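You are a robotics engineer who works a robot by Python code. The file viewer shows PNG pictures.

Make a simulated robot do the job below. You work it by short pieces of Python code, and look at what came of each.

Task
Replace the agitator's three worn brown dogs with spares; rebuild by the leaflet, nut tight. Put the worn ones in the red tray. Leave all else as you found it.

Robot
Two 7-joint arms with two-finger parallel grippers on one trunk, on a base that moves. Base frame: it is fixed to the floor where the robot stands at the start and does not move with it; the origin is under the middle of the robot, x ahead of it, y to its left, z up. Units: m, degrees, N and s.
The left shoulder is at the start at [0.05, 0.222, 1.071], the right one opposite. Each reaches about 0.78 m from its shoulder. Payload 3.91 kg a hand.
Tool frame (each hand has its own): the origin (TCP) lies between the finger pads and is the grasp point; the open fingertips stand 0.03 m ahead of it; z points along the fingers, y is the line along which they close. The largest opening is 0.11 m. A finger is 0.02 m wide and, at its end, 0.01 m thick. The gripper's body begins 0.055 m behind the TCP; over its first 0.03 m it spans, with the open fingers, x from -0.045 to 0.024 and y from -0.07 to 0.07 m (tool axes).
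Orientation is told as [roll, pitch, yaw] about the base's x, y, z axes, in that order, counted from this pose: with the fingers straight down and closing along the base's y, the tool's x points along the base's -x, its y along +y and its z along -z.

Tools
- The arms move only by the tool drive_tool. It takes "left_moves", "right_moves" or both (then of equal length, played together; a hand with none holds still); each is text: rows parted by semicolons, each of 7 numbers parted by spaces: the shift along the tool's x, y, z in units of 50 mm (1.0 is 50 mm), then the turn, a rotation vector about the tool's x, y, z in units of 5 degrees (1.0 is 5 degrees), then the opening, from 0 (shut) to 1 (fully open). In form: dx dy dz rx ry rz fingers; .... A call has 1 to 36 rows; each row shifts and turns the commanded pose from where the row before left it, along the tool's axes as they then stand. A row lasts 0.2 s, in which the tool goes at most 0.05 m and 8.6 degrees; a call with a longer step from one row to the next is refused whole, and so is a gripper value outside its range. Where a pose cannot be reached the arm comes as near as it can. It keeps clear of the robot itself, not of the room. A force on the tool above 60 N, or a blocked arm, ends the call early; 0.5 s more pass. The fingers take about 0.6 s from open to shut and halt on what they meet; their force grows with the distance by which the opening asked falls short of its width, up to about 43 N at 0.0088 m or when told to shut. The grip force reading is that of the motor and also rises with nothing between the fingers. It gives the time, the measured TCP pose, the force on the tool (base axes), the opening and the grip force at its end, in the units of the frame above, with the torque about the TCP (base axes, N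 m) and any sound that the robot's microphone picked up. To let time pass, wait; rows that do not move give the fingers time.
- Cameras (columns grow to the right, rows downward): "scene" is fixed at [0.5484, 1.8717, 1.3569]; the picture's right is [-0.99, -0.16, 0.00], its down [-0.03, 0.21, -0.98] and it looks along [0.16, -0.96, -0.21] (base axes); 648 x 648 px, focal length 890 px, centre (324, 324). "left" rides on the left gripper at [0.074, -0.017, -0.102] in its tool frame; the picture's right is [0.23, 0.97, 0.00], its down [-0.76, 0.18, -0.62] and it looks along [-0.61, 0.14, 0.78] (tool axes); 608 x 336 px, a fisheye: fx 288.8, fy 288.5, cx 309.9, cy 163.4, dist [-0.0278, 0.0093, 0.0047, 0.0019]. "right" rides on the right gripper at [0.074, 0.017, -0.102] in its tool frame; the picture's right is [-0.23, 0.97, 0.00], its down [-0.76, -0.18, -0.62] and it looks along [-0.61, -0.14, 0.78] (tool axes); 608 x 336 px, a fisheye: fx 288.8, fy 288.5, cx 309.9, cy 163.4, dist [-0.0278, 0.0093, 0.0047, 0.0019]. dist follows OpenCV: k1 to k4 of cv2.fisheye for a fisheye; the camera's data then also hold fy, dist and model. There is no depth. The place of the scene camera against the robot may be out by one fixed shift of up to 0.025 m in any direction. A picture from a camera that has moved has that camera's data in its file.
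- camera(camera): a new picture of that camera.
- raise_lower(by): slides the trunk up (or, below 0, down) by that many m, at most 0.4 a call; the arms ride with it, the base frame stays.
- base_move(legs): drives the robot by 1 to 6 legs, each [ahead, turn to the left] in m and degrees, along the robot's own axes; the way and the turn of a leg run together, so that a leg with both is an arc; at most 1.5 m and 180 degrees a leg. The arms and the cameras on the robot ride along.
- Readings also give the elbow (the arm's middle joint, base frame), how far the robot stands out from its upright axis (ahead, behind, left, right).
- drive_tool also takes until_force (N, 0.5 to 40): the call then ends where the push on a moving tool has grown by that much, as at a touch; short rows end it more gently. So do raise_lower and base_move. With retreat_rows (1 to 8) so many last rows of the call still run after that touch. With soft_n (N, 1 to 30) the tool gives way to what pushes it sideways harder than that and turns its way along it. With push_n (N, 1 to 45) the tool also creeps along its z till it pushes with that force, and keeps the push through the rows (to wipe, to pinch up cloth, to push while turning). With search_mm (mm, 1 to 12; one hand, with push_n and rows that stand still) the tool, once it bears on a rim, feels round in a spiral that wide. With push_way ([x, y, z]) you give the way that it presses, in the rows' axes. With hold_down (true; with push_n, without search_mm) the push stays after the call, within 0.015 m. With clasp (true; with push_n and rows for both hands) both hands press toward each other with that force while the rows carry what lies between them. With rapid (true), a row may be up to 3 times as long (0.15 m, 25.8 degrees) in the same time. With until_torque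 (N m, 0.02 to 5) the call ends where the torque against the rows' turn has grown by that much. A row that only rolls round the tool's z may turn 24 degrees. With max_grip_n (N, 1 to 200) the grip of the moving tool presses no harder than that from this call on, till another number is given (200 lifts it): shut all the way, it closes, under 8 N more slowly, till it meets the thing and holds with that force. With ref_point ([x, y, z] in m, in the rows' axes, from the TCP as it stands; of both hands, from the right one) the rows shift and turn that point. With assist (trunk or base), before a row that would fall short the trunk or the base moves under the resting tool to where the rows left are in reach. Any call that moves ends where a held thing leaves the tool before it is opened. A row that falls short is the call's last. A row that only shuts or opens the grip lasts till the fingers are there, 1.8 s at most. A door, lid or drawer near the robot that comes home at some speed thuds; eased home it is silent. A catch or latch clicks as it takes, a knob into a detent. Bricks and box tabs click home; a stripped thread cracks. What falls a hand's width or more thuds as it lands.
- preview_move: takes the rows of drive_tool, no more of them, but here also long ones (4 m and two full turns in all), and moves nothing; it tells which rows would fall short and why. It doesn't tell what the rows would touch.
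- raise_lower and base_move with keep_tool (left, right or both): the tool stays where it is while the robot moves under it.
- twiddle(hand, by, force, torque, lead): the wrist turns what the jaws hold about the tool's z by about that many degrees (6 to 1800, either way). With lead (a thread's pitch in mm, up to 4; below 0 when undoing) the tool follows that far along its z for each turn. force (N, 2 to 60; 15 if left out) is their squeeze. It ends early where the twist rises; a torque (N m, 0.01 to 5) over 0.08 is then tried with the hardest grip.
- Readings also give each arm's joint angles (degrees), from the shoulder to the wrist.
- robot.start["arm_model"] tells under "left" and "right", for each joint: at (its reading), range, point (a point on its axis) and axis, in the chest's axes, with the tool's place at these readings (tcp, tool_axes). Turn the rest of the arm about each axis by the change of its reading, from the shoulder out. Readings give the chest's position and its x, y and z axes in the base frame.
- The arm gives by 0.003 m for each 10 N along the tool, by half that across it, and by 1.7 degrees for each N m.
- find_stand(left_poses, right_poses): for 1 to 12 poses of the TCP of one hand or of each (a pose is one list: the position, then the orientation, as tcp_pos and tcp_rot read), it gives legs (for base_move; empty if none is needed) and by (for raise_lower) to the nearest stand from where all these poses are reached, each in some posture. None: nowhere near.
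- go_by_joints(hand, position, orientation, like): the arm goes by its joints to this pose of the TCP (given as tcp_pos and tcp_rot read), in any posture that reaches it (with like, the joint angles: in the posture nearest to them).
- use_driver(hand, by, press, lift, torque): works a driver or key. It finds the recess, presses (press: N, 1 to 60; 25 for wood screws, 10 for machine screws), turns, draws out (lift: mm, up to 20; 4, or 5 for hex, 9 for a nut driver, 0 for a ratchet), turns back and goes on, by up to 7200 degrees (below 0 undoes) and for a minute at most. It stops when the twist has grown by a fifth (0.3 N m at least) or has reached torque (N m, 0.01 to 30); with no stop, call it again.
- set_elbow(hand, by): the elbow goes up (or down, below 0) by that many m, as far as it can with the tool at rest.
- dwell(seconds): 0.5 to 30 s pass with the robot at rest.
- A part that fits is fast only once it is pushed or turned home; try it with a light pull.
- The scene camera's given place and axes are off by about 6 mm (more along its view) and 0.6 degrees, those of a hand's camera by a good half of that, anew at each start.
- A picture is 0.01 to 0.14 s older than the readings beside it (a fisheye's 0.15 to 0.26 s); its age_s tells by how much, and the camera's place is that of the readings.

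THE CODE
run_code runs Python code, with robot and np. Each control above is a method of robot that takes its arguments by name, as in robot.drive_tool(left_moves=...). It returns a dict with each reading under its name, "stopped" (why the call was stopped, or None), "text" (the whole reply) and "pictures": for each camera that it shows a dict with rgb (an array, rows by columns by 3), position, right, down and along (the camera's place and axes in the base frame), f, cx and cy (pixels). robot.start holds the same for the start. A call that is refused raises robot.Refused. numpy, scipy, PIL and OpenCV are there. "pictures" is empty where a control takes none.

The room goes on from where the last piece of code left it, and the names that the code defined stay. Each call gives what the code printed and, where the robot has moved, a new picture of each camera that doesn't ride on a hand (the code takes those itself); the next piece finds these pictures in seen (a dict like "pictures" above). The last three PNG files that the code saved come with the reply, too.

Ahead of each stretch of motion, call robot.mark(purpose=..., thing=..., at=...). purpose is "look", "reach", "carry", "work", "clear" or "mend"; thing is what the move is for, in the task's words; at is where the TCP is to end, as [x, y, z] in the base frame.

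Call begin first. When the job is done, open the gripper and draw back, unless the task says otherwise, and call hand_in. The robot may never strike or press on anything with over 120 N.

Request:
begin()

```text
The code runs in /workdir/runs/start0.
time: 0.0
left_tcp_pos: [0.3312, 0.23, 1.2674]
left_tcp_rot: [-0.2, -0.2, 0.2]
left_contact_force: [0.3, -0.7, -0.2]
left_moment: [-0.01, 0.0, 0.01]
left_gripper_width: 0.1101
left_grasp_force: 0.0
left_joint angles: [-13.1, 146.7, 51.6, 79.0, 145.6, -115.2, 36.6]
left_elbow: [0.1224, 0.3715, 1.317]
right_tcp_pos: [0.4017, -0.0413, 1.2775]
right_tcp_rot: [0.0, -0.1, -0.1]
right_contact_force: [-0.6, 1.3, 0.7]
right_moment: [-0.01, 0.02, -0.02]
right_gripper_width: 0.11
right_grasp_force: 0.1
right_joint angles: [151.6, -1.7, -126.3, 43.7, 156.0, -115.2, 39.8]
right_elbow: [0.2037, -0.1987, 1.3265]
trunk travel left (down, up): [-0.313, 0.169]
robot x, y, heading: [-0.0005, 0.0013, -0.1]
stands out: [0.449, 0.293, 0.447, 0.293]
chest position: [0.0008, 0.001, 1.0718]
chest axes: [[1.0, 0.0, 0.0], [0.0, 1.0, 0.0], [0.0, 0.0, 1.0]]
at 0 s; pictures: scene
```

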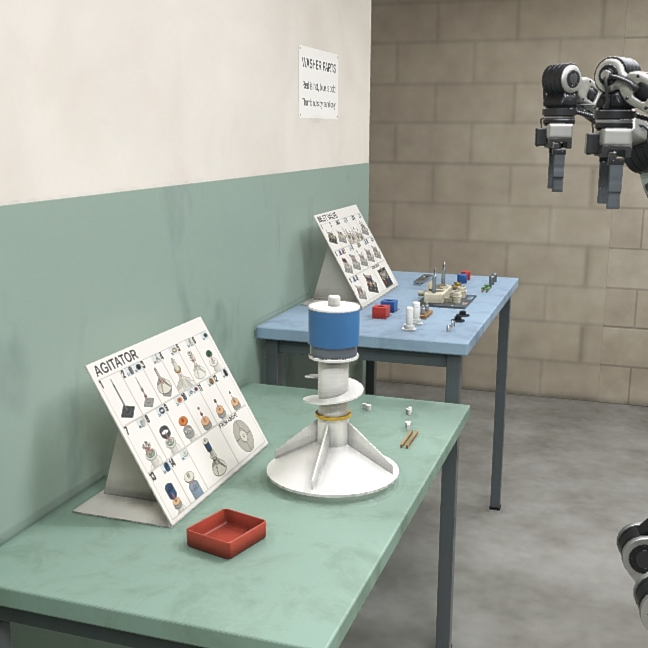

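```python
from PIL import Image
import json
print(robot.start.keys())
print(robot.start['arm_model'])
P={}
for c in ['scene','left','right']:
    r=robot.camera(camera=c)
    p=r['pictures'][c]; P[c]=p
    print(c,{k:v for k,v in p.items() if k!='rgb'})
    im=Image.fromarray(p['rgb'])
    if c=='scene':
        im.crop((60,270,480,580)).resize((1680,1240),Image.LANCZOS).save('s.png')
    else: im.resize((1216,672),Image.LANCZOS).save(c+'.png')
print([m for m in dir(robot) if not m.startswith('_')])
```

```text
dict_keys(['stopped', 'text', 'time', 'left_tcp_pos', 'left_tcp_rot', 'left_contact_force', 'left_moment', 'left_gripper_width', 'left_grasp_force', 'left_joint angles', 'left_elbow', 'right_tcp_pos', 'right_tcp_rot', 'right_contact_force', 'right_moment', 'right_gripper_width', 'right_grasp_force', 'right_joint angles', 'right_elbow', 'trunk travel left (down, up)', 'robot x, y, heading', 'stands out', 'chest position', 'chest axes', 'pictures', 'arm_model'])
{'left': {'at': [-13.12, 146.67, 51.6, 78.96, 145.61, -115.17, 36.61], 'range': [[-66.0, 170.0], [-23.0, 147.0], [-147.0, 147.0], [2.0, 144.0], [-164.0, 164.0], [-115.0, 115.0], [-172.0, 172.0]], 'point': [[0.05, 0.1578, 0.0], [0.05, 0.2222, 0.0], [0.0669, 0.2713, 0.0727], [0.1205, 0.3727, 0.2477], [0.1884, 0.3364, 0.3022], [0.3306, 0.2312, 0.3862], [0.3308, 0.231, 0.3312]], 'axis': [[0.0, -1.0, 0.0], [0.9739, 0.0, -0.227], [-0.1897, -0.5494, -0.8137], [0.6858, 0.519, -0.5103], [-0.726, 0.5374, -0.429], [-0.595, -0.8037, 0.0], [-0.0033, 0.0025, 1.0]], 'slides': [False, False, False, False, False, False, False], 'tcp': [0.3313, 0.2307, 0.1962], 'tool_axes': [[-1.0, -0.0018, -0.0033], [-0.0018, 1.0, -0.0025], [0.0033, -0.0025, -1.0]]}, 'right': {'at': [151.64, -1.67, -126.29, 43.68, 156.0, -115.16, 39.77], 'range':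 [[-66.0, 170.0], [-23.0, 147.0], [-147.0, 147.0], [2.0, 144.0], [-164.0, 164.0], [-115.0, 115.0], [-172.0, 172.0]], 'point': [[0.05, -0.1578, 0.0], [0.05, -0.2222, 0.0], [0.0924, -0.2196, 0.0785], [0.2015, -0.1974, 0.2557], [0.2648, -0.1554, 0.3116], [0.401, -0.0423, 0.3954], [0.4011, -0.0422, 0.3404]], 'axis': [[0.0, -1.0, 0.0], [0.88, 0.0, -0.4751], [0.4749, 0.0292, 0.8796], [-0.7175, 0.5916, 0.3677], [0.6954, 0.5776, 0.4276], [0.639, -0.7692, -0.0001], [0.002, 0.0017, -1.0]], 'slides': [False, False, False, False, False, False, False], 'tcp': [0.4013, -0.042, 0.2054], 'tool_axes': [[-1.0, 0.0009, -0.002], [0.0009, 1.0, 0.0017], [0.002, 0.0017, -1.0]]}}
scene {'position': array([0.5484, 1.8717, 1.3569]), 'right': array([-0.9866, -0.1634,  0.    ]), 'down': array([-0.0347,  0.2095, -0.9772]), 'along': array([ 0.1596, -0.9641, -0.2124]), 'f': 890.2, 'cx': 324.0, 'cy': 324.0, 'age_s': 0.077}
left {'position': array([0.2566, 0.2139, 1.369 ]), 'right': array([-0.2285,  0.9735, -0.004 ]), 'down': array([0.7594, 0.1807, 0.625 ]), 'along': array([ 0.6092,  0.1399, -0.7806]), 'f': 288.8, 'cx': 309.9, 'cy': 163.4, 'fy': 288.5, 'dist': array([-0.0278,  0.0093,  0.0047,  0.0019]), 'model': 'fisheye', 'age_s': 0.206}
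right {'position': array([ 0.327 , -0.0253,  1.3778]), 'right': array([0.2272, 0.9738, 0.0024]), 'down': array([ 0.761 , -0.179 ,  0.6235]), 'along': array([ 0.6077, -0.1398, -0.7818]), 'f': 288.8, 'cx': 309.9, 'cy': 163.4, 'fy': 288.5, 'dist': array([-0.0278,  0.0093,  0.0047,  0.0019]), 'model': 'fisheye', 'age_s': 0.222}
['Refused', 'start']
at 0 s; pictures: s.png, left.png, right.png
```

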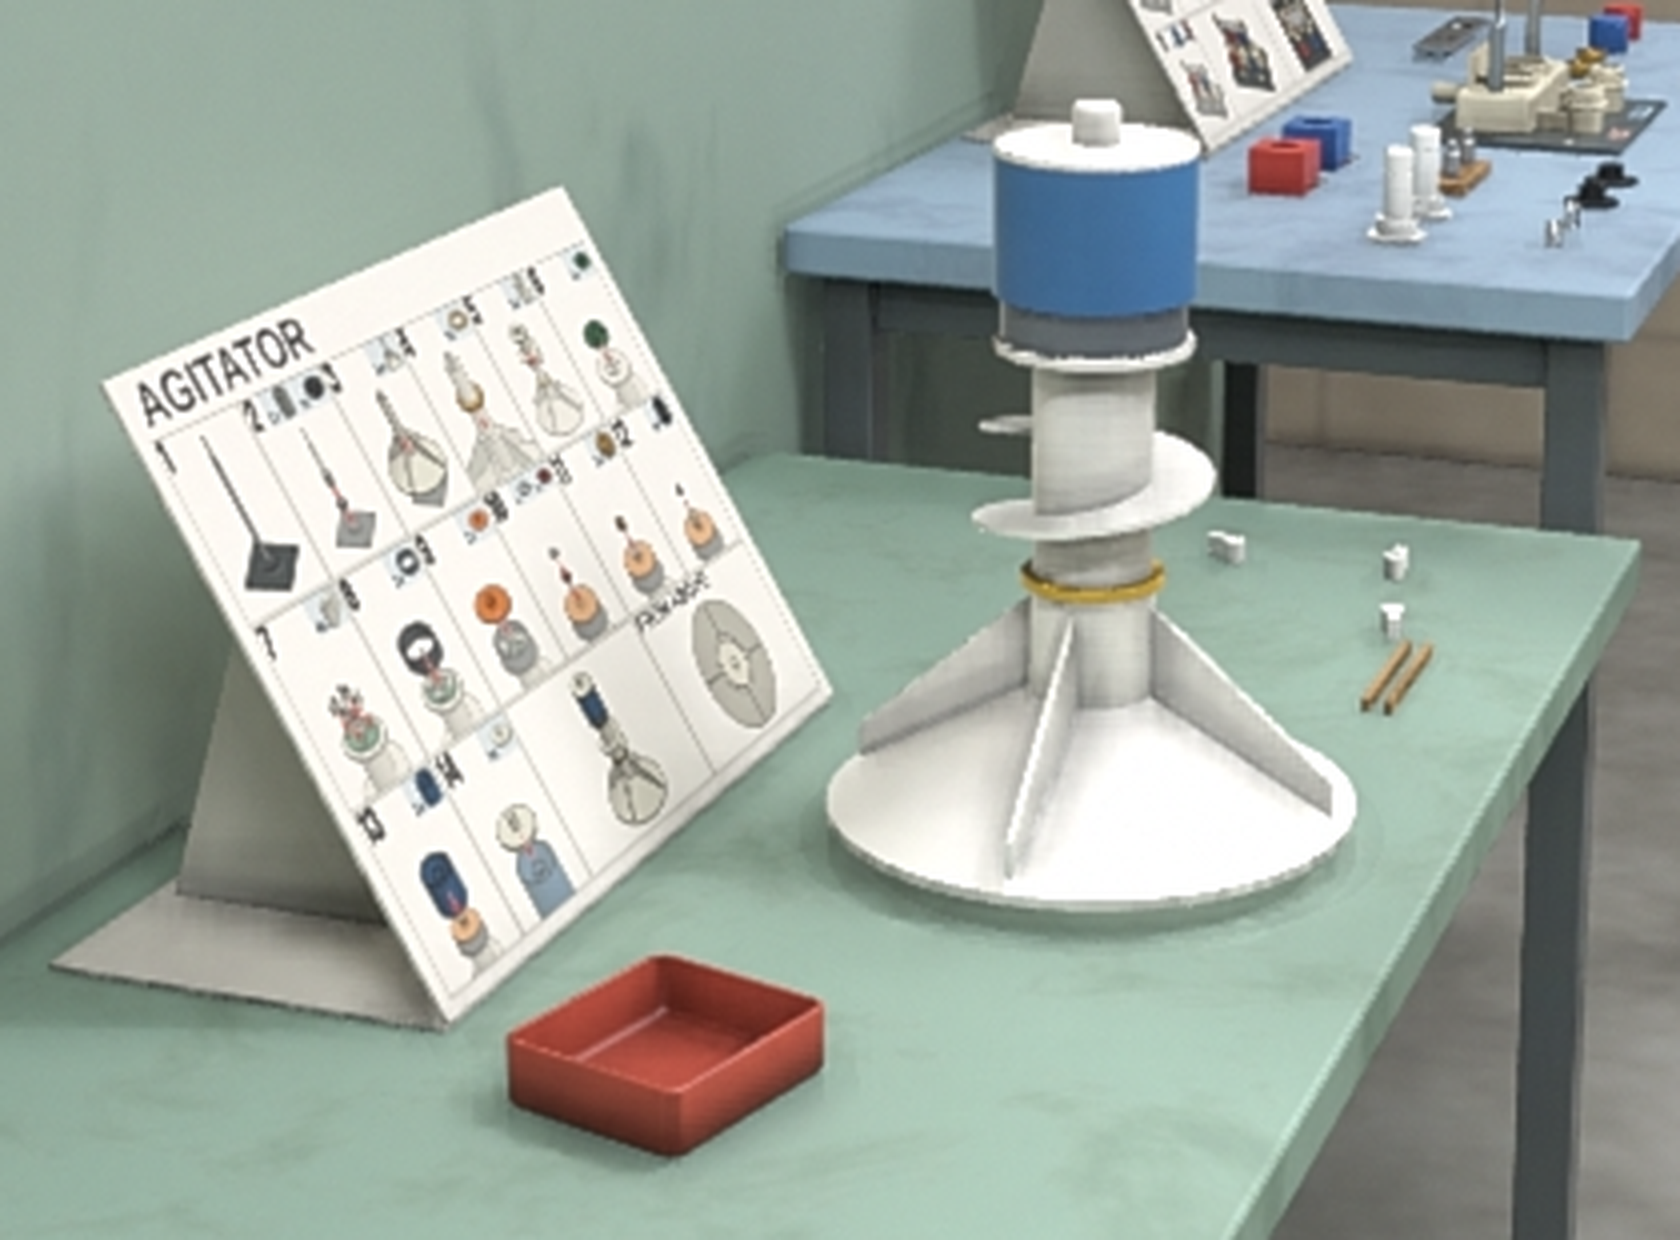

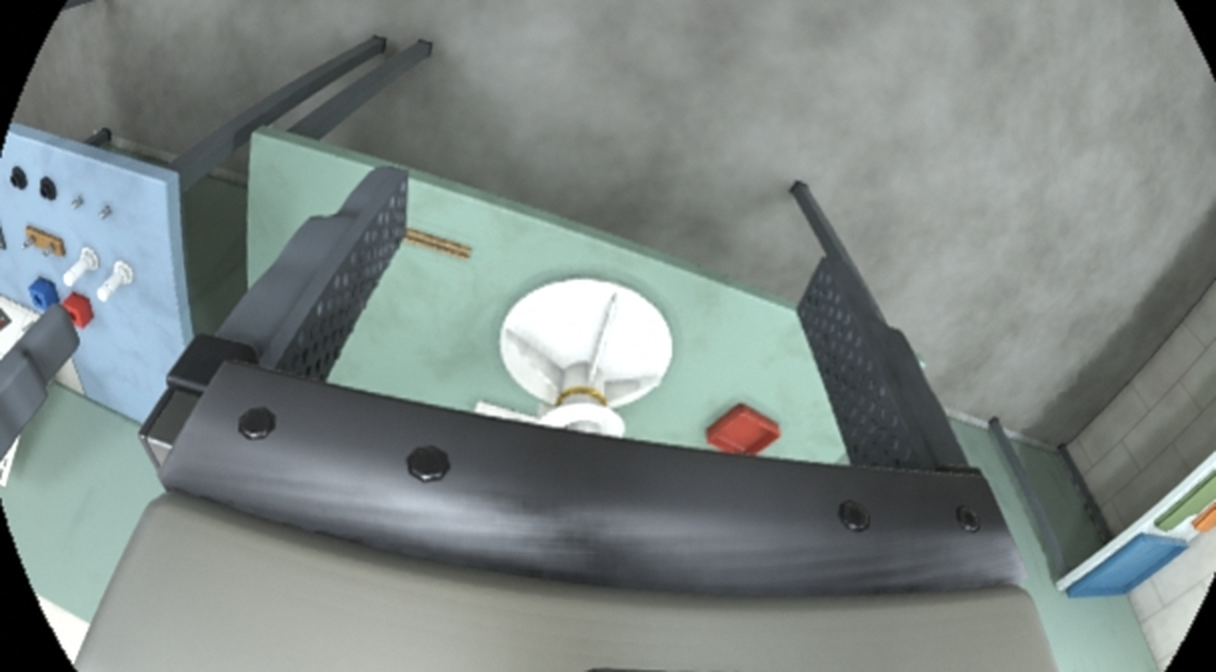

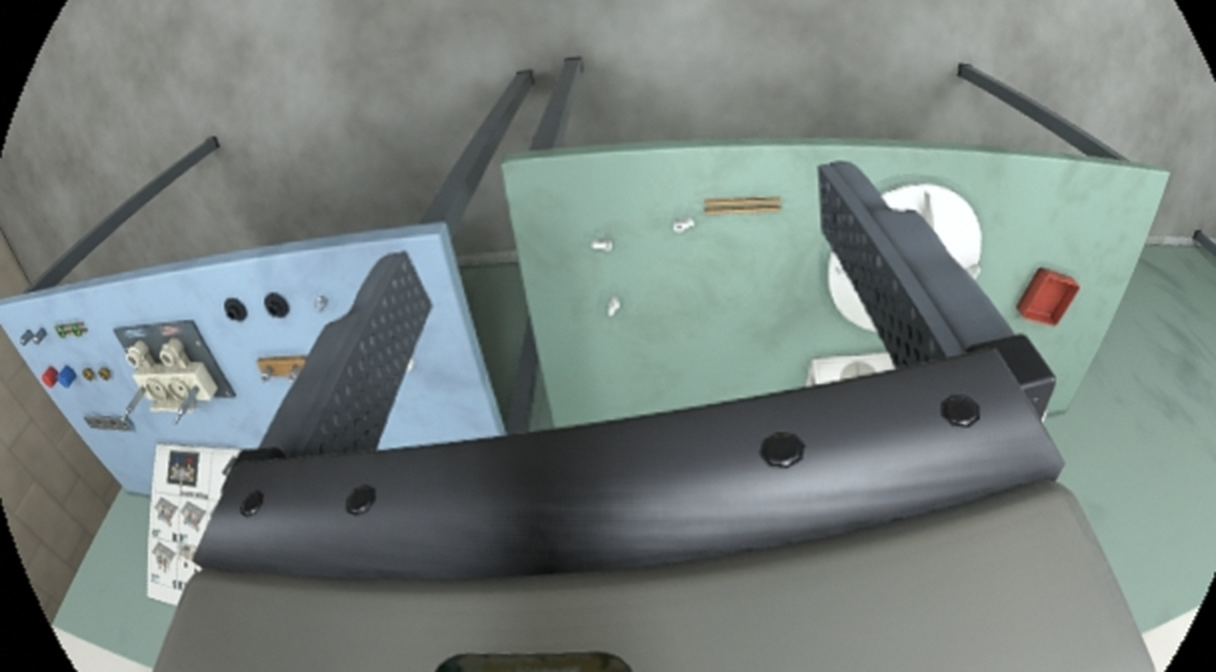

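```python
import cv2
from scipy.spatial.transform import Rotation as Rot
def ray(p,u,v):
    if p.get('model')=='fisheye':
        K=np.array([[p['f'],0,p['cx']],[0,p['fy'],p['cy']],[0,0,1.]])
        xd=(u-p['cx'])/p['f']; yd=(v-p['cy'])/p['fy']; td=np.hypot(xd,yd); k=p['dist']; t=td
        for _ in range(30):
            f=t*(1+k[0]*t**2+k[1]*t**4+k[2]*t**6+k[3]*t**8)-td
            t-=f/(1+3*k[0]*t**2+5*k[1]*t**4+7*k[2]*t**6+9*k[3]*t**8)
        s=np.sin(t)/max(td,1e-9); c=np.array([xd*s,yd*s,np.cos(t)])
    else:
        c=np.array([(u-p['cx'])/p['f'],(v-p['cy'])/p['f'],1.])
    d=c[0]*np.array(p['right'])+c[1]*np.array(p['down'])+c[2]*np.array(p['along'])
    return np.array(p['position'],float),d/np.linalg.norm(d)
def proj(p,X):
    X=np.asarray(X,float); d=X-np.array(p['position'])
    x=d@np.array(p['right']);y=d@np.array(p['down']);z=d@np.array(p['along'])
    if p.get('model')=='fisheye':
        r=np.hypot(x,y); t=np.arctan2(r,z);k=p['dist']
        td=t*(1+k[0]*t**2+k[1]*t**4+k[2]*t**6+k[3]*t**8); r=np.maximum(r,1e-12)
        return np.stack([p['cx']+p['f']*td*x/r,p['cy']+p['fy']*td*y/r],-1)
    return np.stack([p['cx']+p['f']*x/z,p['cy']+p['f']*y/z],-1)
def tri(*obs):
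    A=np.zeros((3,3));b=np.zeros(3);R=[]
    for p,u,v in obs:
        o,d=ray(p,u,v);M=np.eye(3)-np.outer(d,d);A+=M;b+=M@o;R.append((o,M))
    X=np.linalg.solve(A,b)
    return X.round(4),[round(float(np.linalg.norm(M@(X-o))),4) for o,M in R]
def onz(p,u,v,z):
    o,d=ray(p,u,v);return o+d*(z-o[2])/d[2]
S,L,Rr=P['scene'],P['left'],P['right']
def sc(u,v): return (S,60+u/4-0.375,270+v/4-.375)
print('corner',tri(sc(1638,542),(Rr,503/2,161/2),(L,252/2,132/2)))
print('dogA',tri(sc(1393,620),(Rr,683/2,226/2)))
print('dogB',tri(sc(1395,562),(Rr,602/2,245/2)))
print('dogC',tri(sc(1228,546),(Rr,614/2,306/2)))
print('tray',tri(sc(665,1022),(Rr,1048/2,297/2),(L,743/2,430/2)))
print('ring',tri(sc(1093,580),(L,582/2,400/2)))
print('strip',tri(sc(1378,708),(Rr,780/2,205/2),(L,470/2,252/2)))
print('strip',tri(sc(1418,648),(Rr,705/2,207/2)))
print('leaf corner',tri(sc(830,692),(Rr,812/2,359/2),(L,478/2,403/2)))
```

```text
corner (array([ 0.5486, -0.2262,  0.7118]), [0.0112, 0.0052, 0.0066])
dogA (array([ 0.6815, -0.0241,  0.7218]), [0.0102, 0.0102])
dogB (array([ 0.6875, -0.1325,  0.7207]), [0.0094, 0.0094])
dogC (array([ 0.786 , -0.1399,  0.7236]), [0.009, 0.009])
tray (array([0.9235, 0.5822, 0.7365]), [0.0017, 0.0042, 0.0025])
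ring (array([0.7968, 0.289 , 0.8378]), [0.0048, 0.0048])
strip (array([0.6811, 0.1057, 0.7181]), [0.0117, 0.0079, 0.0038])
strip (array([0.6645, 0.0083, 0.7165]), [0.0089, 0.0089])
leaf corner (array([0.9632, 0.1394, 0.7236]), [0.0103, 0.0043, 0.006])
at 0 s; pictures: none, as the robot has not moved
```

```python
def avg(cam,n=8):
    ims=[]
    for i in range(n):
        p=robot.camera(camera=cam)['pictures'][cam]; ims.append(p['rgb'].astype(np.float32))
    p=dict(p); p['rgb']=np.clip(np.mean(ims,0),0,255).astype(np.uint8); return p
S0=avg('scene',12)
src=np.float32([[60+u/4-.375,270+v/4-.375] for u,v in [(103,385),(562,186),(831,692),(447,1022)]])
W,H=1500,1100
M=cv2.getPerspectiveTransform(src,np.float32([[0,0],[W,0],[W,H],[0,H]]))
Image.fromarray(cv2.warpPerspective(S0['rgb'],M,(W,H),flags=cv2.INTER_CUBIC)).save('leaf.png')
Image.fromarray(S0['rgb']).crop((250,280,420,510)).resize((1020,1380),Image.BICUBIC).save('ag.png')
Image.fromarray(S0['rgb']).crop((500,30,648,230)).resize((888,1200),Image.BICUBIC).save('gr.png')
for n,t in [('l',robot.start['left_tcp_pos']),('r',robot.start['right_tcp_pos'])]:
    for dy in (-.06,.06):
        print(n,(proj(S0,np.array(t)+[0,dy,-.03])-[500,30]+.5)*6)
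```

```text
l [ 559.01744039 1006.76300373]
l [ 612.96667286 1037.32740129]
r [258.77920903 920.75253838]
r [285.10854701 941.11512903]
at 0 s; pictures: leaf.png, ag.png, gr.png
```

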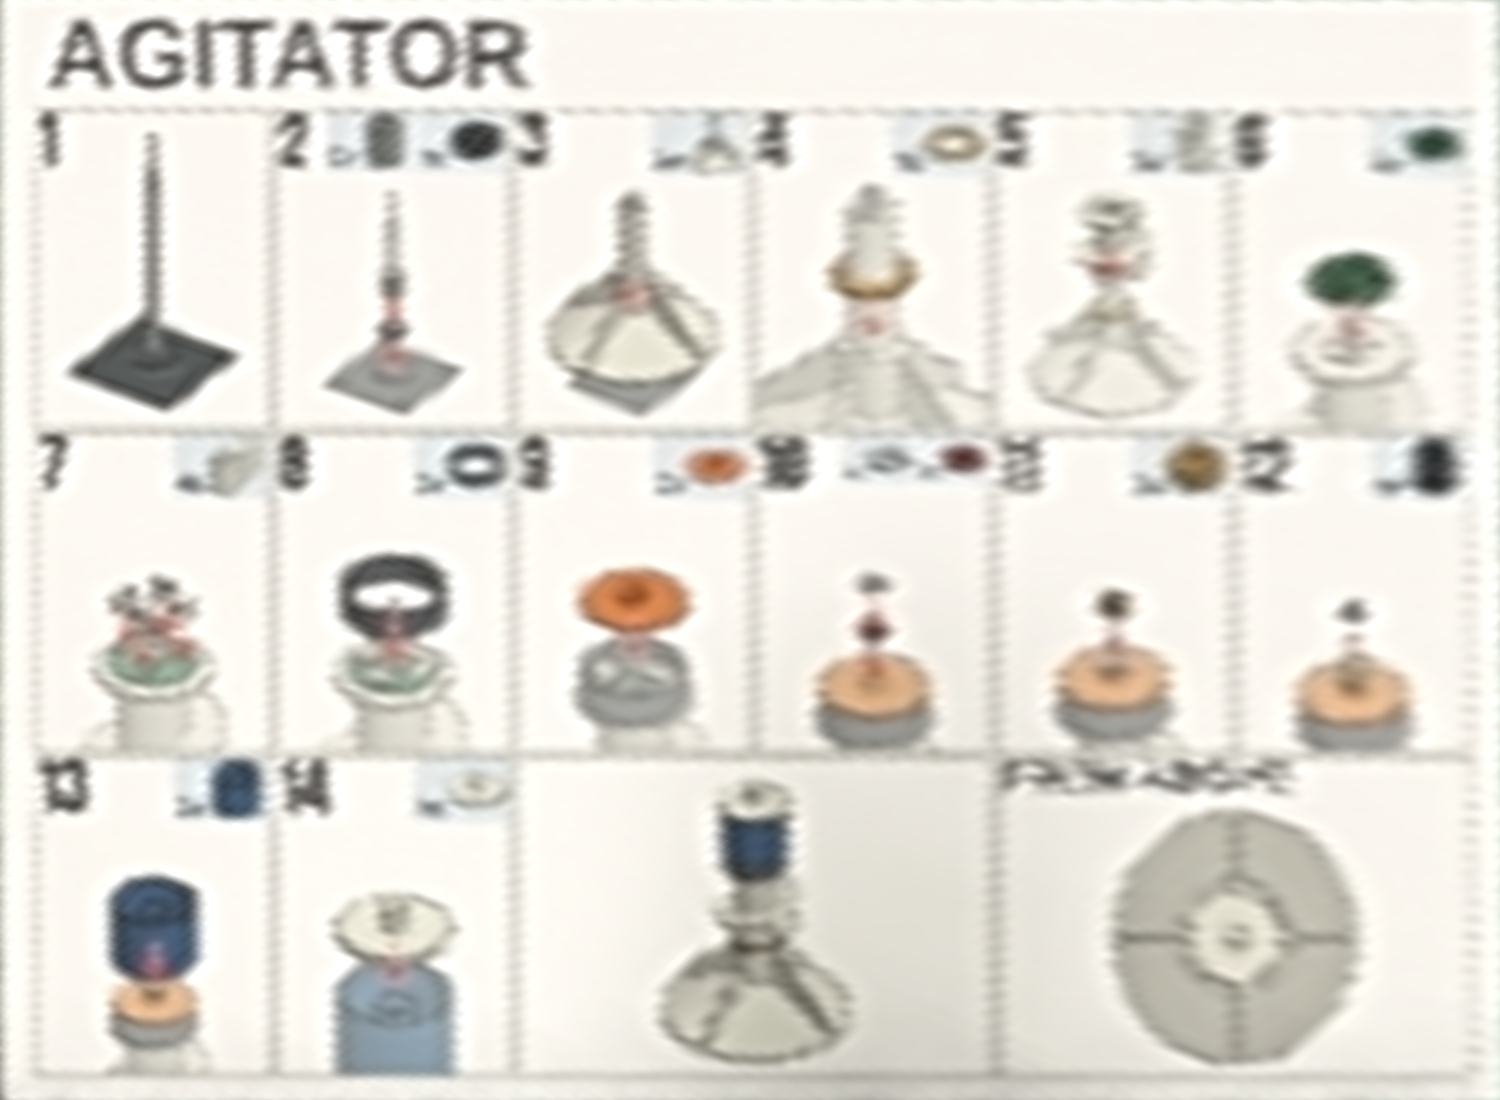

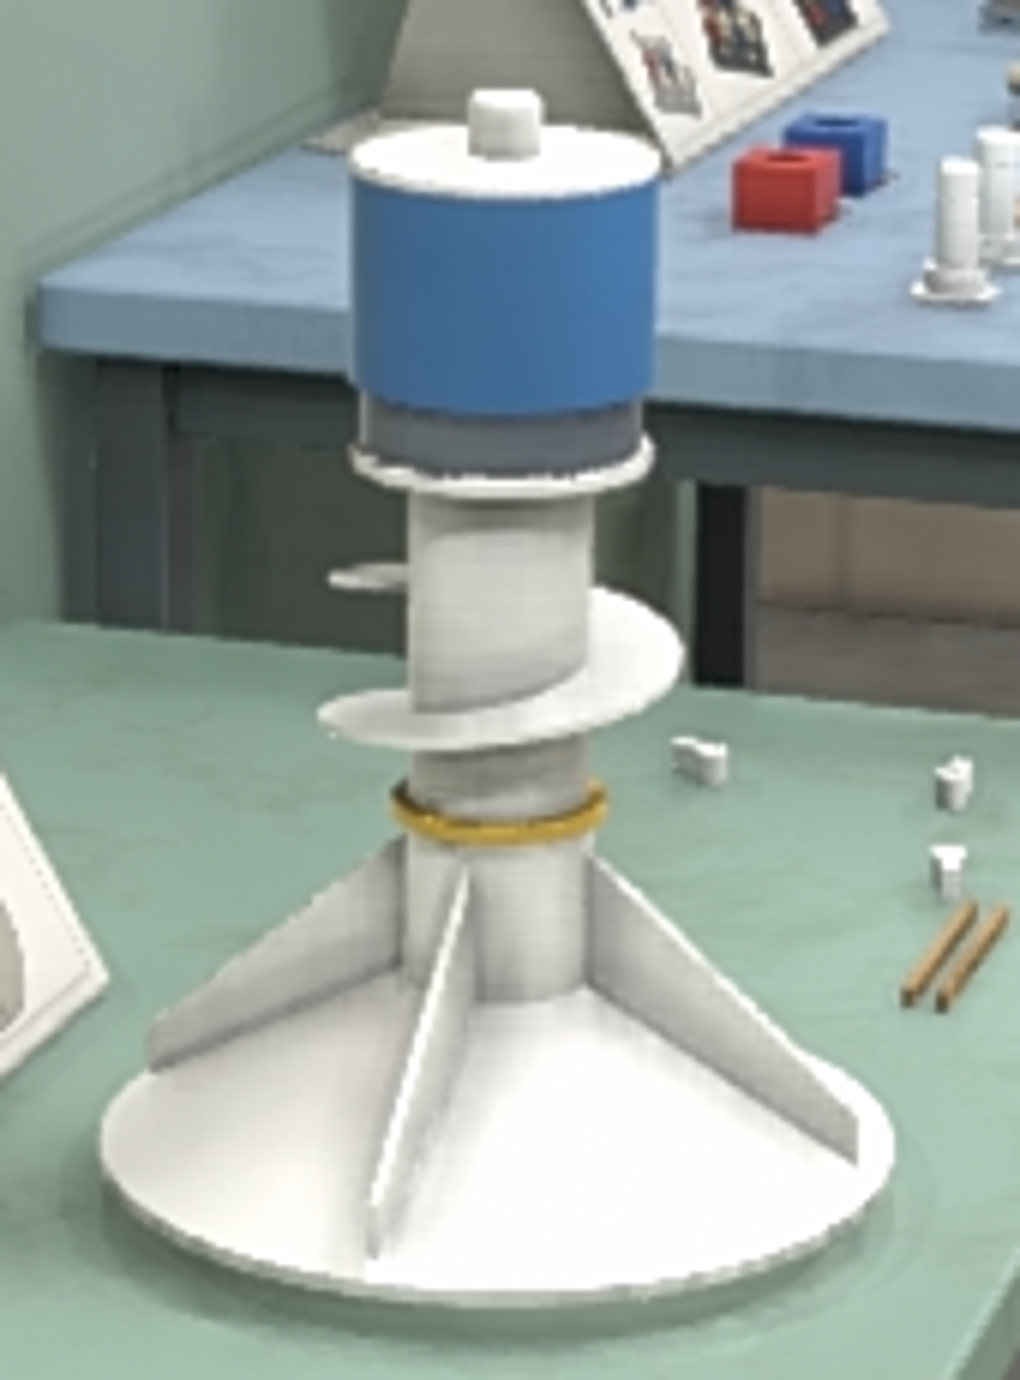

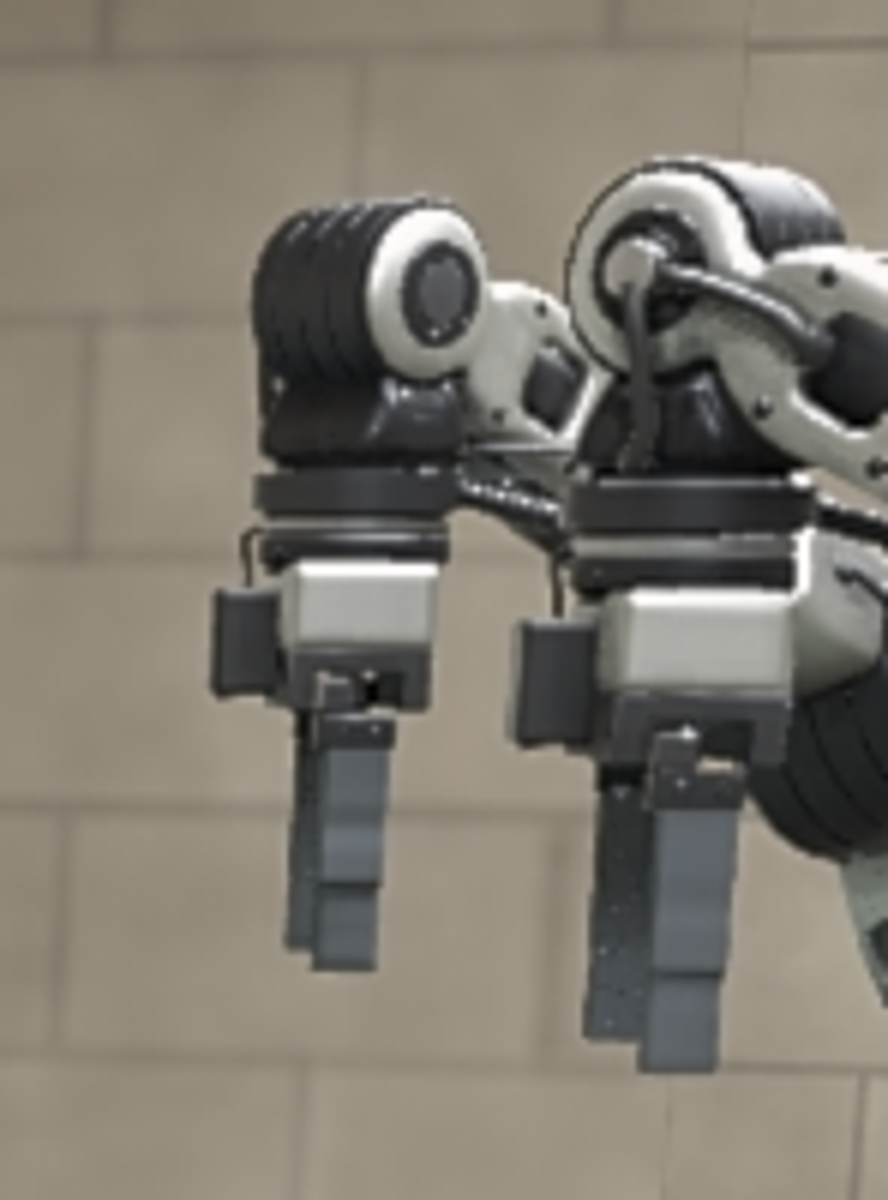

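```python
from scipy.optimize import least_squares
R0=avg('right',6);L0=avg('left',6)
def adj(p,x):
    q=dict(p);Rm=Rot.from_rotvec(np.radians(x[3:6])).as_matrix()
    q['position']=np.array(p['position'])+x[:3]
    for k in('right','down','along'):q[k]=Rm@np.array(p[k])
    return q
def s4(u,v): return (60+(u+.5)/4-.5,270+(v+.5)/4-.5)
def h2(u,v): return ((u+.5)/2-.5,(v+.5)/2-.5)
def g6(u,v): return (500+(u+.5)/6-.5,30+(v+.5)/6-.5)
pts={'corner':[('S',s4(1638,542)),('R',h2(503,161)),('L',h2(252,132))],
'A':[('S',s4(1393,620)),('R',h2(683,226))],'B':[('S',s4(1395,562)),('R',h2(602,245))],'C':[('S',s4(1228,546)),('R',h2(614,306))],
'strip1':[('S',s4(1378,706)),('R',h2(780,205)),('L',h2(470,252))],'strip2':[('S',s4(1420,646)),('R',h2(705,207))],
'leafc':[('S',s4(830,692)),('R',h2(812,359)),('L',h2(478,403))],'bluec':[('S',s4(1632,293)),('R',h2(443,232)),('L',h2(174,175))]}
lt=np.array(robot.start['left_tcp_pos']);rt=np.array(robot.start['right_tcp_pos'])
fix=[(lt+[0,-.058,-.03],g6(617,1040)),(lt+[0,.063,-.03],g6(680,1072)),(rt+[0,-.058,-.03],g6(317,950)),(rt+[0,.063,-.03],g6(345,970))]
names=list(pts)
C0={'S':S0,'R':R0,'L':L0}
X0=np.concatenate([tri(*[(C0[c],*uv) for c,uv in pts[n]])[0] for n in names])
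def res(x):
    C={'S':adj(S0,x[:6]),'R':adj(R0,x[6:12]),'L':adj(L0,x[12:18])};r=[]
    for i,n in enumerate(names):
        for c,uv in pts[n]: r+=list((proj(C[c],x[18+3*i:21+3*i])-uv)/.7)
    for X,uv in fix: r+=list((proj(C['S'],X)-uv)/.7)
    r+=list(x[:3]/.015)+list(x[3:6]/.4)+list(x[6:9]/.002)+list(x[9:12]/.3)+list(x[12:15]/.002)+list(x[15:18]/.3)
    return np.array(r)
o=least_squares(res,np.r_[np.zeros(18),X0]);x=o.x
np.set_printoptions(precision=4,suppress=True,linewidth=150)
print(x[:18].reshape(3,6));print(o.fun.round(1))
for i,n in enumerate(names):print(n,x[18+3*i:21+3*i])
SX=x[:6].copy();S1=adj(S0,SX);R1=adj(R0,x[6:12]);L1=adj(L0,x[12:18])
zt=x[20]
print('corner2',onz(R1,*h2(1168,172),zt),'far',onz(S1,*s4(775,454),zt),onz(S1,340,645,zt))
def a6(u,v): return (250+(u+.5)/6-.5,280+(v+.5)/6-.5)
ax,e=tri((S1,*a6(500,812)),(L1,*h2(582,403)));print('ring',ax,e)
def onplane_y(p,u,v,y):
    o,d=ray(p,u,v);return o+d*(y-o[1])/d[1]
for n,uv in dict(knobtop=(506,95),lid=(506,160),bluebot=(503,375),flange=(502,452),skirt=(497,1140)).items(): print(n,onplane_y(S1,*a6(*uv),ax[1]))
for uv in [(1040,268),(1078,286),(1058,324),(1020,308)]: print('tray',onz(R1,*h2(*uv),zt+.03))
for uv in [(510,1040),(665,955),(822,1003),(680,1095)]: print('tray',onz(S1,*s4(*uv),zt+.035))
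print('leaf',onz(S1,*s4(447,1022),zt),onz(S1,*s4(831,692),zt))
```

```text
[[ 0.0157  0.0045  0.0098  0.0232  0.194   0.1342]
 [ 0.0001 -0.0002 -0.0002 -0.1189 -0.1432  0.0416]
 [ 0.001   0.0001  0.0013 -0.2276 -0.083   0.3231]]
[ 0.2 -0.5 -0.8  1.4  1.8 -1.  -0.5 -0.3 -0.1 -0.7 -0.1 -0.1 -0.  -0.2 -0.1 -0.1 -0.  -0.1 -0.   0.  -0.1 -0.5 -0.1  0.5  0.   0.   0.   0.   0.
 -0.   0.1  0.9  0.3 -0.9  1.   1.5  0.8 -0.6 -2.1  1.8  0.9 -0.2 -0.3  0.2 -0.8 -0.6 -0.5  0.   1.   0.3  0.7  0.1  0.5  0.3  0.1 -0.1 -0.1 -0.4
 -0.5  0.1  0.5  0.   0.6 -0.8 -0.3  1.1]
corner [ 0.5571 -0.2297  0.7135]
A [ 0.6922 -0.0269  0.7231]
B [ 0.6986 -0.136   0.7217]
C [ 0.7985 -0.1437  0.7235]
strip1 [0.6895 0.1035 0.719 ]
strip2 [0.6741 0.0055 0.7194]
leafc [0.9755 0.1387 0.7213]
bluec [ 0.5651 -0.2728  0.8552]
corner2 [0.7256 0.8564 0.7135] far [ 1.1196 -0.3208  0.7135] [0.7137 0.8471 0.7135]
ring [0.811  0.2901 0.8399] [0.001, 0.001]
knobtop [0.8111 0.2901 1.0699]
lid [0.811  0.2901 1.0497]
bluebot [0.8115 0.2901 0.982 ]
flange [0.8117 0.2901 0.9574]
skirt [0.812  0.2901 0.7311]
tray [0.8568 0.54   0.7435]
tray [0.9127 0.6451 0.7435]
tray [0.9927 0.621  0.7435]
tray [0.9336 0.5152 0.7435]
tray [0.9916 0.6247 0.7485]
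tray [0.9532 0.5359 0.7485]
tray [0.878  0.5702 0.7485]
tray [0.9127 0.6594 0.7485]
leaf [1.0474 0.5418 0.7135] [0.9798 0.118  0.7135]
at 0 s; pictures: none, as the robot has not moved
```

```python
RB=np.diag([-1.,1,-1])
def rmat(rpy): return Rot.from_euler('xyz',rpy,degrees=True).as_matrix()@RB
def rpy(Rm): return Rot.from_matrix(Rm@RB).as_euler('xyz',degrees=True)
AM=robot.start['arm_model']
def fk(hand,q):
    m=AM[hand];Rm=np.eye(3);t=np.zeros(3);pts=[]
    for i in range(7):
        a=np.array(m['axis'][i]);a=a/np.linalg.norm(a);p=np.array(m['point'][i])
        pts.append(Rm@p+t)
        Ri=Rot.from_rotvec(a*np.radians(q[i]-m['at'][i])).as_matrix()
        t=t+Rm@(p-Ri@p);Rm=Rm@Ri
    return Rm@np.array(m['tcp'])+t,Rm@np.array(m['tool_axes']).T,pts
def ik(hand,pos,Rm,q0,chest,head):
    Rc=Rot.from_euler('z',head,degrees=True).as_matrix();pc=Rc.T@(np.array(pos)-chest);Rt=Rc.T@Rm
    rg=np.array(AM[hand]['range']);mid=rg.mean(1);hw=(rg[:,1]-rg[:,0])/2
    def f(q):
        p,Rq,_=fk(hand,q);return np.r_[(p-pc)*1000,np.degrees(Rot.from_matrix(Rq.T@Rt).as_rotvec())*3,0.3*((q-mid)/hw)**3]
    o=least_squares(f,np.clip(q0,rg[:,0]+1,rg[:,1]-1),bounds=(rg[:,0],rg[:,1]))
    return o.x,np.linalg.norm(o.fun[:6])
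HD=-8.6;U=np.array([np.cos(np.radians(HD)),np.sin(np.radians(HD)),0]);Wv=np.array([-U[1],U[0],0]);AX=np.array([.811,.290,0])
def T(u,w,z): return AX+u*U+w*Wv+[0,0,z]
st=T(-.46,-.05,0);print(st)
for hz in (1.07,1.14):
  ch=st+[0,0,hz]
  for hand,ps in [('left',[T(0,0,1.16),T(0,0,.99),T(.074,.315,.76),T(-.08,.22,.75)]),('right',[T(0,0,1.12),T(0,0,.99),T(.053,-.431,.745),T(-.09,-.25,.75)])]:
    q=np.array(AM[hand]['at'])
    for p in ps:
        q,e=ik(hand,p,rmat([0,0,HD]),q,ch,HD);print(hz,hand,p,q.round(0),round(e,2),fk(hand,q)[2][3].round(2))
```

```text
[0.3487 0.3093 0.    ]
1.07 left [0.811 0.29  1.16 ] [-54. 147.  90.  90. 120. -91.  62.] 72.64 [0.26 0.37 0.15]
1.07 left [0.811 0.29  0.99 ] [-66. 147.  79. 101. 109. -77.  66.] 48.54 [0.29 0.37 0.1 ]
1.07 left [0.9313 0.5904 0.76  ] [-66. 147.  16.  75. 139. -40.   7.] 24.57 [0.29 0.38 0.09]
1.07 left [0.7648 0.5195 0.75  ] [-64. 135.  28. 113.  92. -43.  57.] 0.0 [0.25 0.43 0.08]
1.07 right [0.811 0.29  1.12 ] [ 122.   -5.  -94.   50.  120. -105.   58.] 0.0 [ 0.3  -0.17  0.16]
1.07 right [0.811 0.29  0.99 ] [109.   1. -96.  69. 109. -92.  68.] 0.0 [ 0.33 -0.21  0.09]
1.07 right [ 0.799  -0.1441  0.745 ] [ 69.  51. -81.  68.  81. -78.  17.] 0.0 [ 0.24 -0.44 -0.07]
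1.07 right [0.6846 0.0563 0.75  ] [ 69.  53. -91. 116.  71. -79.  65.] 0.0 [ 0.23 -0.45 -0.07]
1.14 left [0.811 0.29  1.16 ] [-62. 147.  90.  94. 114. -88.  64.] 58.45 [0.28 0.37 0.12]
1.14 left [0.811 0.29  0.99 ] [-66. 147.  68. 105. 107. -65.  66.] 53.02 [0.29 0.37 0.1 ]
1.14 left [0.9313 0.5904 0.76  ] [-66. 147.   9.  84. 138. -24.  10.] 68.3 [0.29 0.38 0.08]
1.14 left [0.7648 0.5195 0.75  ] [-66. 147.  12. 110.  92. -21.  61.] 27.6 [0.29 0.38 0.08]
1.14 right [0.811 0.29  1.12 ] [115.  -1. -95.  63. 115. -97.  64.] 0.0 [ 0.32 -0.2   0.13]
1.14 right [0.811 0.29  0.99 ] [100.   2. -96.  73. 101. -87.  70.] 0.0 [ 0.34 -0.21  0.05]
1.14 right [ 0.799  -0.1441  0.745 ] [ 58.  45. -74.  58.  75. -72.  12.] 0.0 [ 0.24 -0.42 -0.11]
1.14 right [0.6846 0.0563 0.75  ] [ 55.  49. -86. 108.  61. -76.  61.] 0.0 [ 0.22 -0.43 -0.12]
at 0 s; pictures: none, as the robot has not moved
```

```python
def sim(legs,x=np.array([-.0005,.0013,-.1])):
    x=x.copy()
    for a,t in legs:
        h=np.radians(x[2]);tr=np.radians(t)
        c=a if abs(tr)<1e-6 else 2*a/tr*np.sin(tr/2)
        x+=[c*np.cos(h+tr/2),c*np.sin(h+tr/2),t]
    return x
goal=np.array([st[0],st[1],HD])
mk=lambda v:[[.08,v[0]],[v[1],0],[.08,v[2]]]
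o=least_squares(lambda v:(sim(mk(v))-goal)*[100,100,1],[50,.3,-58]);legs=[[round(float(a),3),round(float(b),1)] for a,b in mk(o.x)];print(legs)
robot.mark(purpose='reach',thing='agitator',at=list(map(float,st+.331*U+.23*Wv+[0,0,1.267])))
r=robot.base_move(legs=legs);print(r['text']);LAST=r
def snap(cam,n=3,name=None,scale=2,crop=None,flip=True):
    p=avg(cam,n)
    im=Image.fromarray(p['rgb'])
    if crop: im=im.crop(crop)
    im=im.resize((int(im.width*scale),int(im.height*scale)),Image.BICUBIC)
    im.save(name or cam+'.png');return p
L2=snap('left');R2=snap('right')
```

```text
[[0.08, 50.2], [0.323, 0.0], [0.08, -58.7]]
time: 7.4
left_tcp_pos: [0.7039, 0.4975, 1.2664]
left_tcp_rot: [-0.1, -0.1, -7.5]
left_contact_force: [-0.5, -0.9, -0.2]
left_moment: [0.01, 0.01, 0.0]
left_gripper_width: 0.1101
left_grasp_force: 0.1
left_joint angles: [-13.1, 146.7, 51.6, 79.0, 145.6, -115.1, 36.6]
left_elbow: [0.5139, 0.665, 1.317]
right_tcp_pos: [0.7386, 0.2191, 1.2765]
right_tcp_rot: [0.0, -0.1, -7.7]
right_contact_force: [0.0, 0.5, 0.1]
right_moment: [-0.04, -0.01, 0.01]
right_gripper_width: 0.11
right_grasp_force: 0.1
right_joint angles: [151.5, -1.6, -126.0, 43.7, 155.8, -115.2, 39.9]
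right_elbow: [0.5208, 0.0949, 1.3281]
trunk travel left (down, up): [-0.313, 0.169]
robot x, y, heading: [0.3491, 0.312, -7.8]
stands out: [0.449, 0.293, 0.447, 0.293]
chest position: [0.3467, 0.3134, 1.0708]
chest axes: [[0.9913, -0.1314, 0.0001], [0.1314, 0.9913, 0.0], [-0.0001, 0.0, 1.0]]
at 7 s; pictures: scene, left.png, right.png
```

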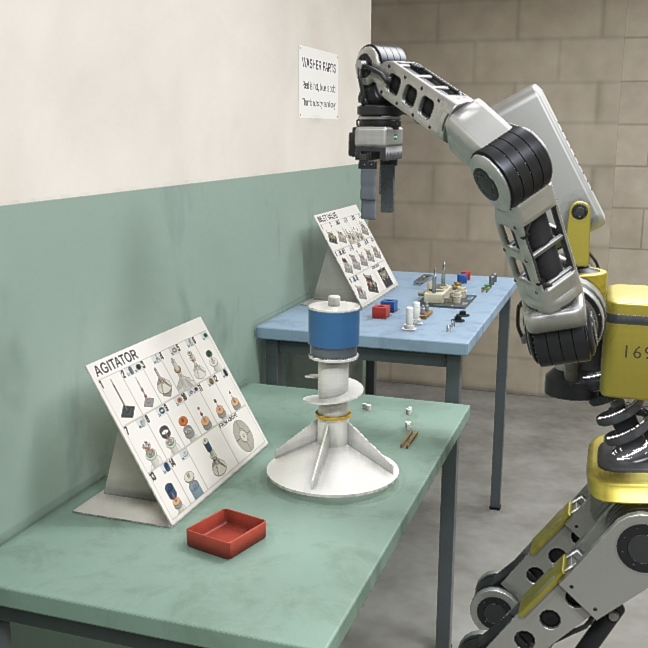

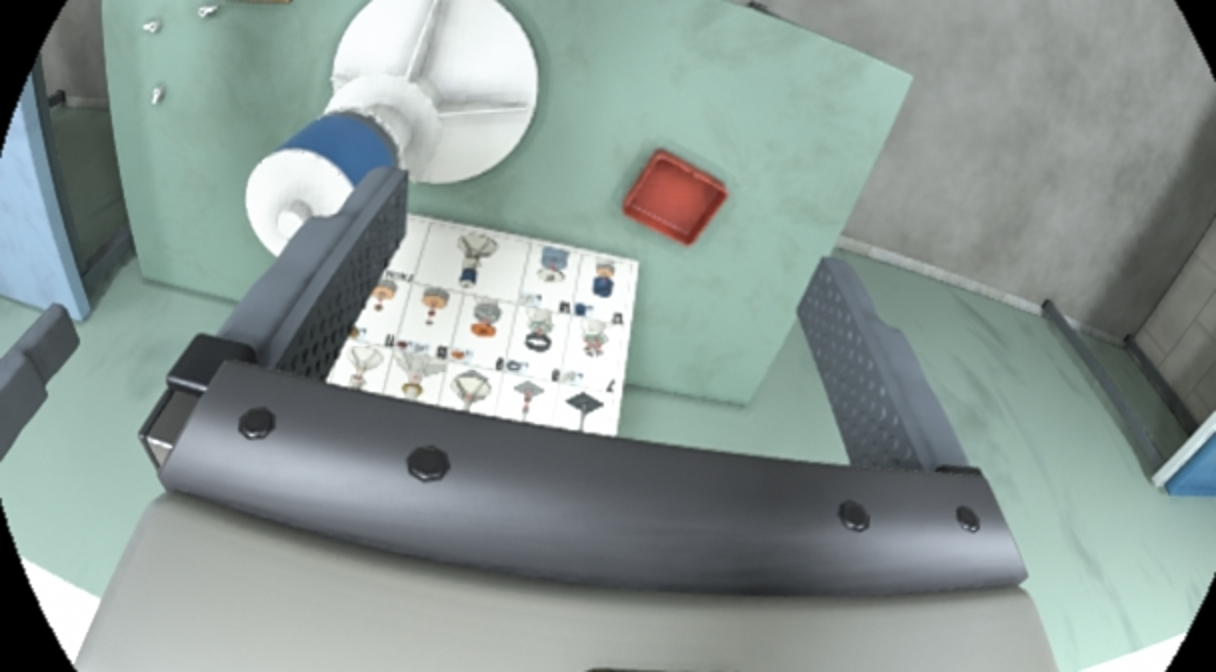

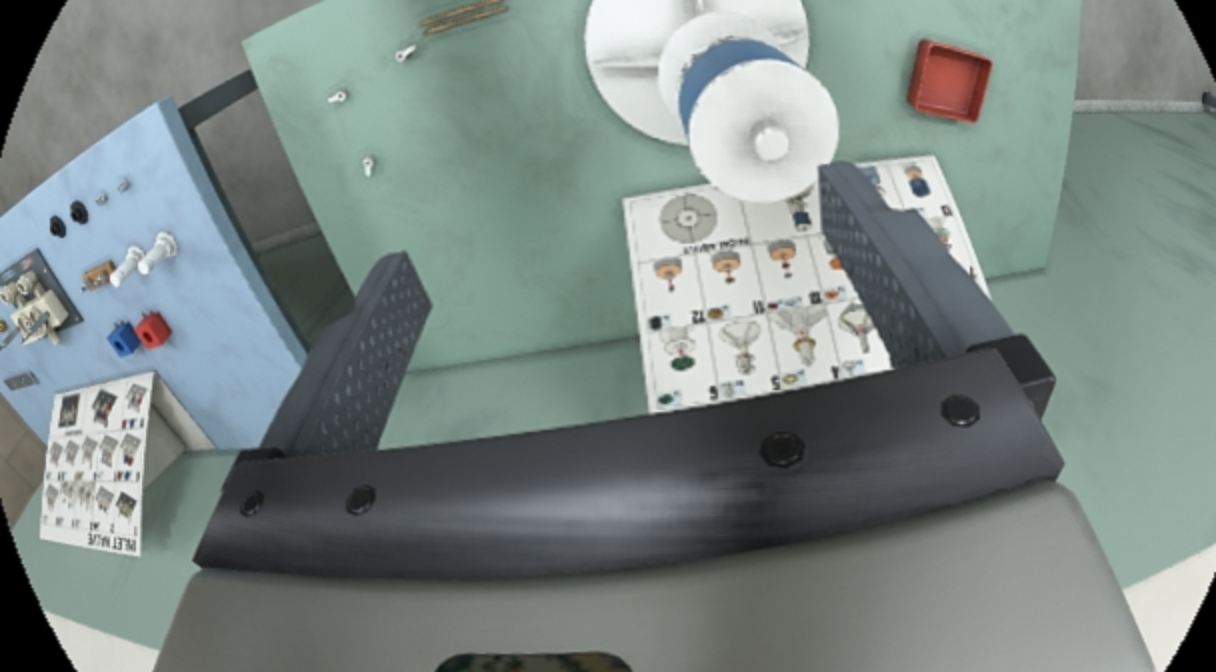

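```python
from PIL import ImageDraw
def pose(hand,r=None):
    r=r or LAST;return np.array(r[hand+'_tcp_pos'],float),rmat(r[hand+'_tcp_rot'])
def view(p,crop,scale,name,marks=(),lines=(),grid=True,gain=None):
    a=p['rgb']
    if gain is not None:
        a=np.clip((a.astype(float)-gain[0])*255/(gain[1]-gain[0]),0,255).astype(np.uint8)
    im=Image.fromarray(a).crop(crop);im=im.resize((int(im.width*scale),int(im.height*scale)),Image.BICUBIC);d=ImageDraw.Draw(im)
    f=lambda uv:((uv[0]-crop[0]+.5)*scale-.5,(uv[1]-crop[1]+.5)*scale-.5)
    if grid:
        stp=10 if scale>=4 else 20
        for u in range((crop[0]//stp+1)*stp,crop[2],stp):
            x=f((u,0))[0];d.line([x,0,x,8],fill='yellow');d.text((x+2,8),str(u),fill='red')
        for v in range((crop[1]//stp+1)*stp,crop[3],stp):
            y=f((0,v))[1];d.line([0,y,8,y],fill='yellow');d.text((10,y-5),str(v),fill='red')
    for m in marks:
        x,y=f(m);d.line([x-5,y,x+5,y],fill='red');d.line([x,y-5,x,y+5],fill='red')
    for l in lines: d.line([f(m) for m in l],fill='magenta')
    if name: im.save(name)
    return im
def side(ims,name):
    w=sum(i.width for i in ims);h=max(i.height for i in ims);o=Image.new('RGB',(w,h));x=0
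    for i in ims:o.paste(i,(x,0));x+=i.width
    o.save(name)
for hand,p in (('left',L2),('right',R2)):
    t,Rm=pose(hand);ims=[]
    print(hand,Rm.T@(p['position']-t),Rm.T@p['along'],Rm.T@p['right'])
    for s in(-1,1):
        c=np.array([[a,s*.055,b] for a,b in[(-.01,-.04),(-.01,.03),(.01,.03),(.01,-.04)]])
        uv=proj(p,t+c@Rm.T);print(uv)
        u0=int(uv[1:3,0].mean());v0=int(uv[1:3,1].mean())
        ims.append(view(p,(u0-55,v0-30,u0+55,v0+90),7,None,marks=uv,gain=(0,180)))
    side(ims,hand+'.png')
```

```text
left [ 0.073  -0.0165 -0.1026] [-0.6082  0.143   0.7808] [ 0.2282  0.9736 -0.0006]
[[155.9154 210.1013]
 [206.2599 114.7236]
 [208.0584  81.6055]
 [147.6625 169.4793]]
[[430.2732 250.6434]
 [395.8845 151.4721]
 [409.3259 123.3547]
 [455.7651 220.2118]]
right [ 0.0751  0.0182 -0.1006] [-0.6088 -0.1383  0.7813] [-0.2255  0.9742 -0.0034]
[[186.4473 257.632 ]
 [220.6273 157.0572]
 [206.9779 129.2454]
 [160.7527 228.3028]]
[[459.4089 218.7905]
 [410.4025 120.5027]
 [408.6484  87.5184]
 [467.7191 179.4822]]
at 7 s; pictures: left.png, right.png
```

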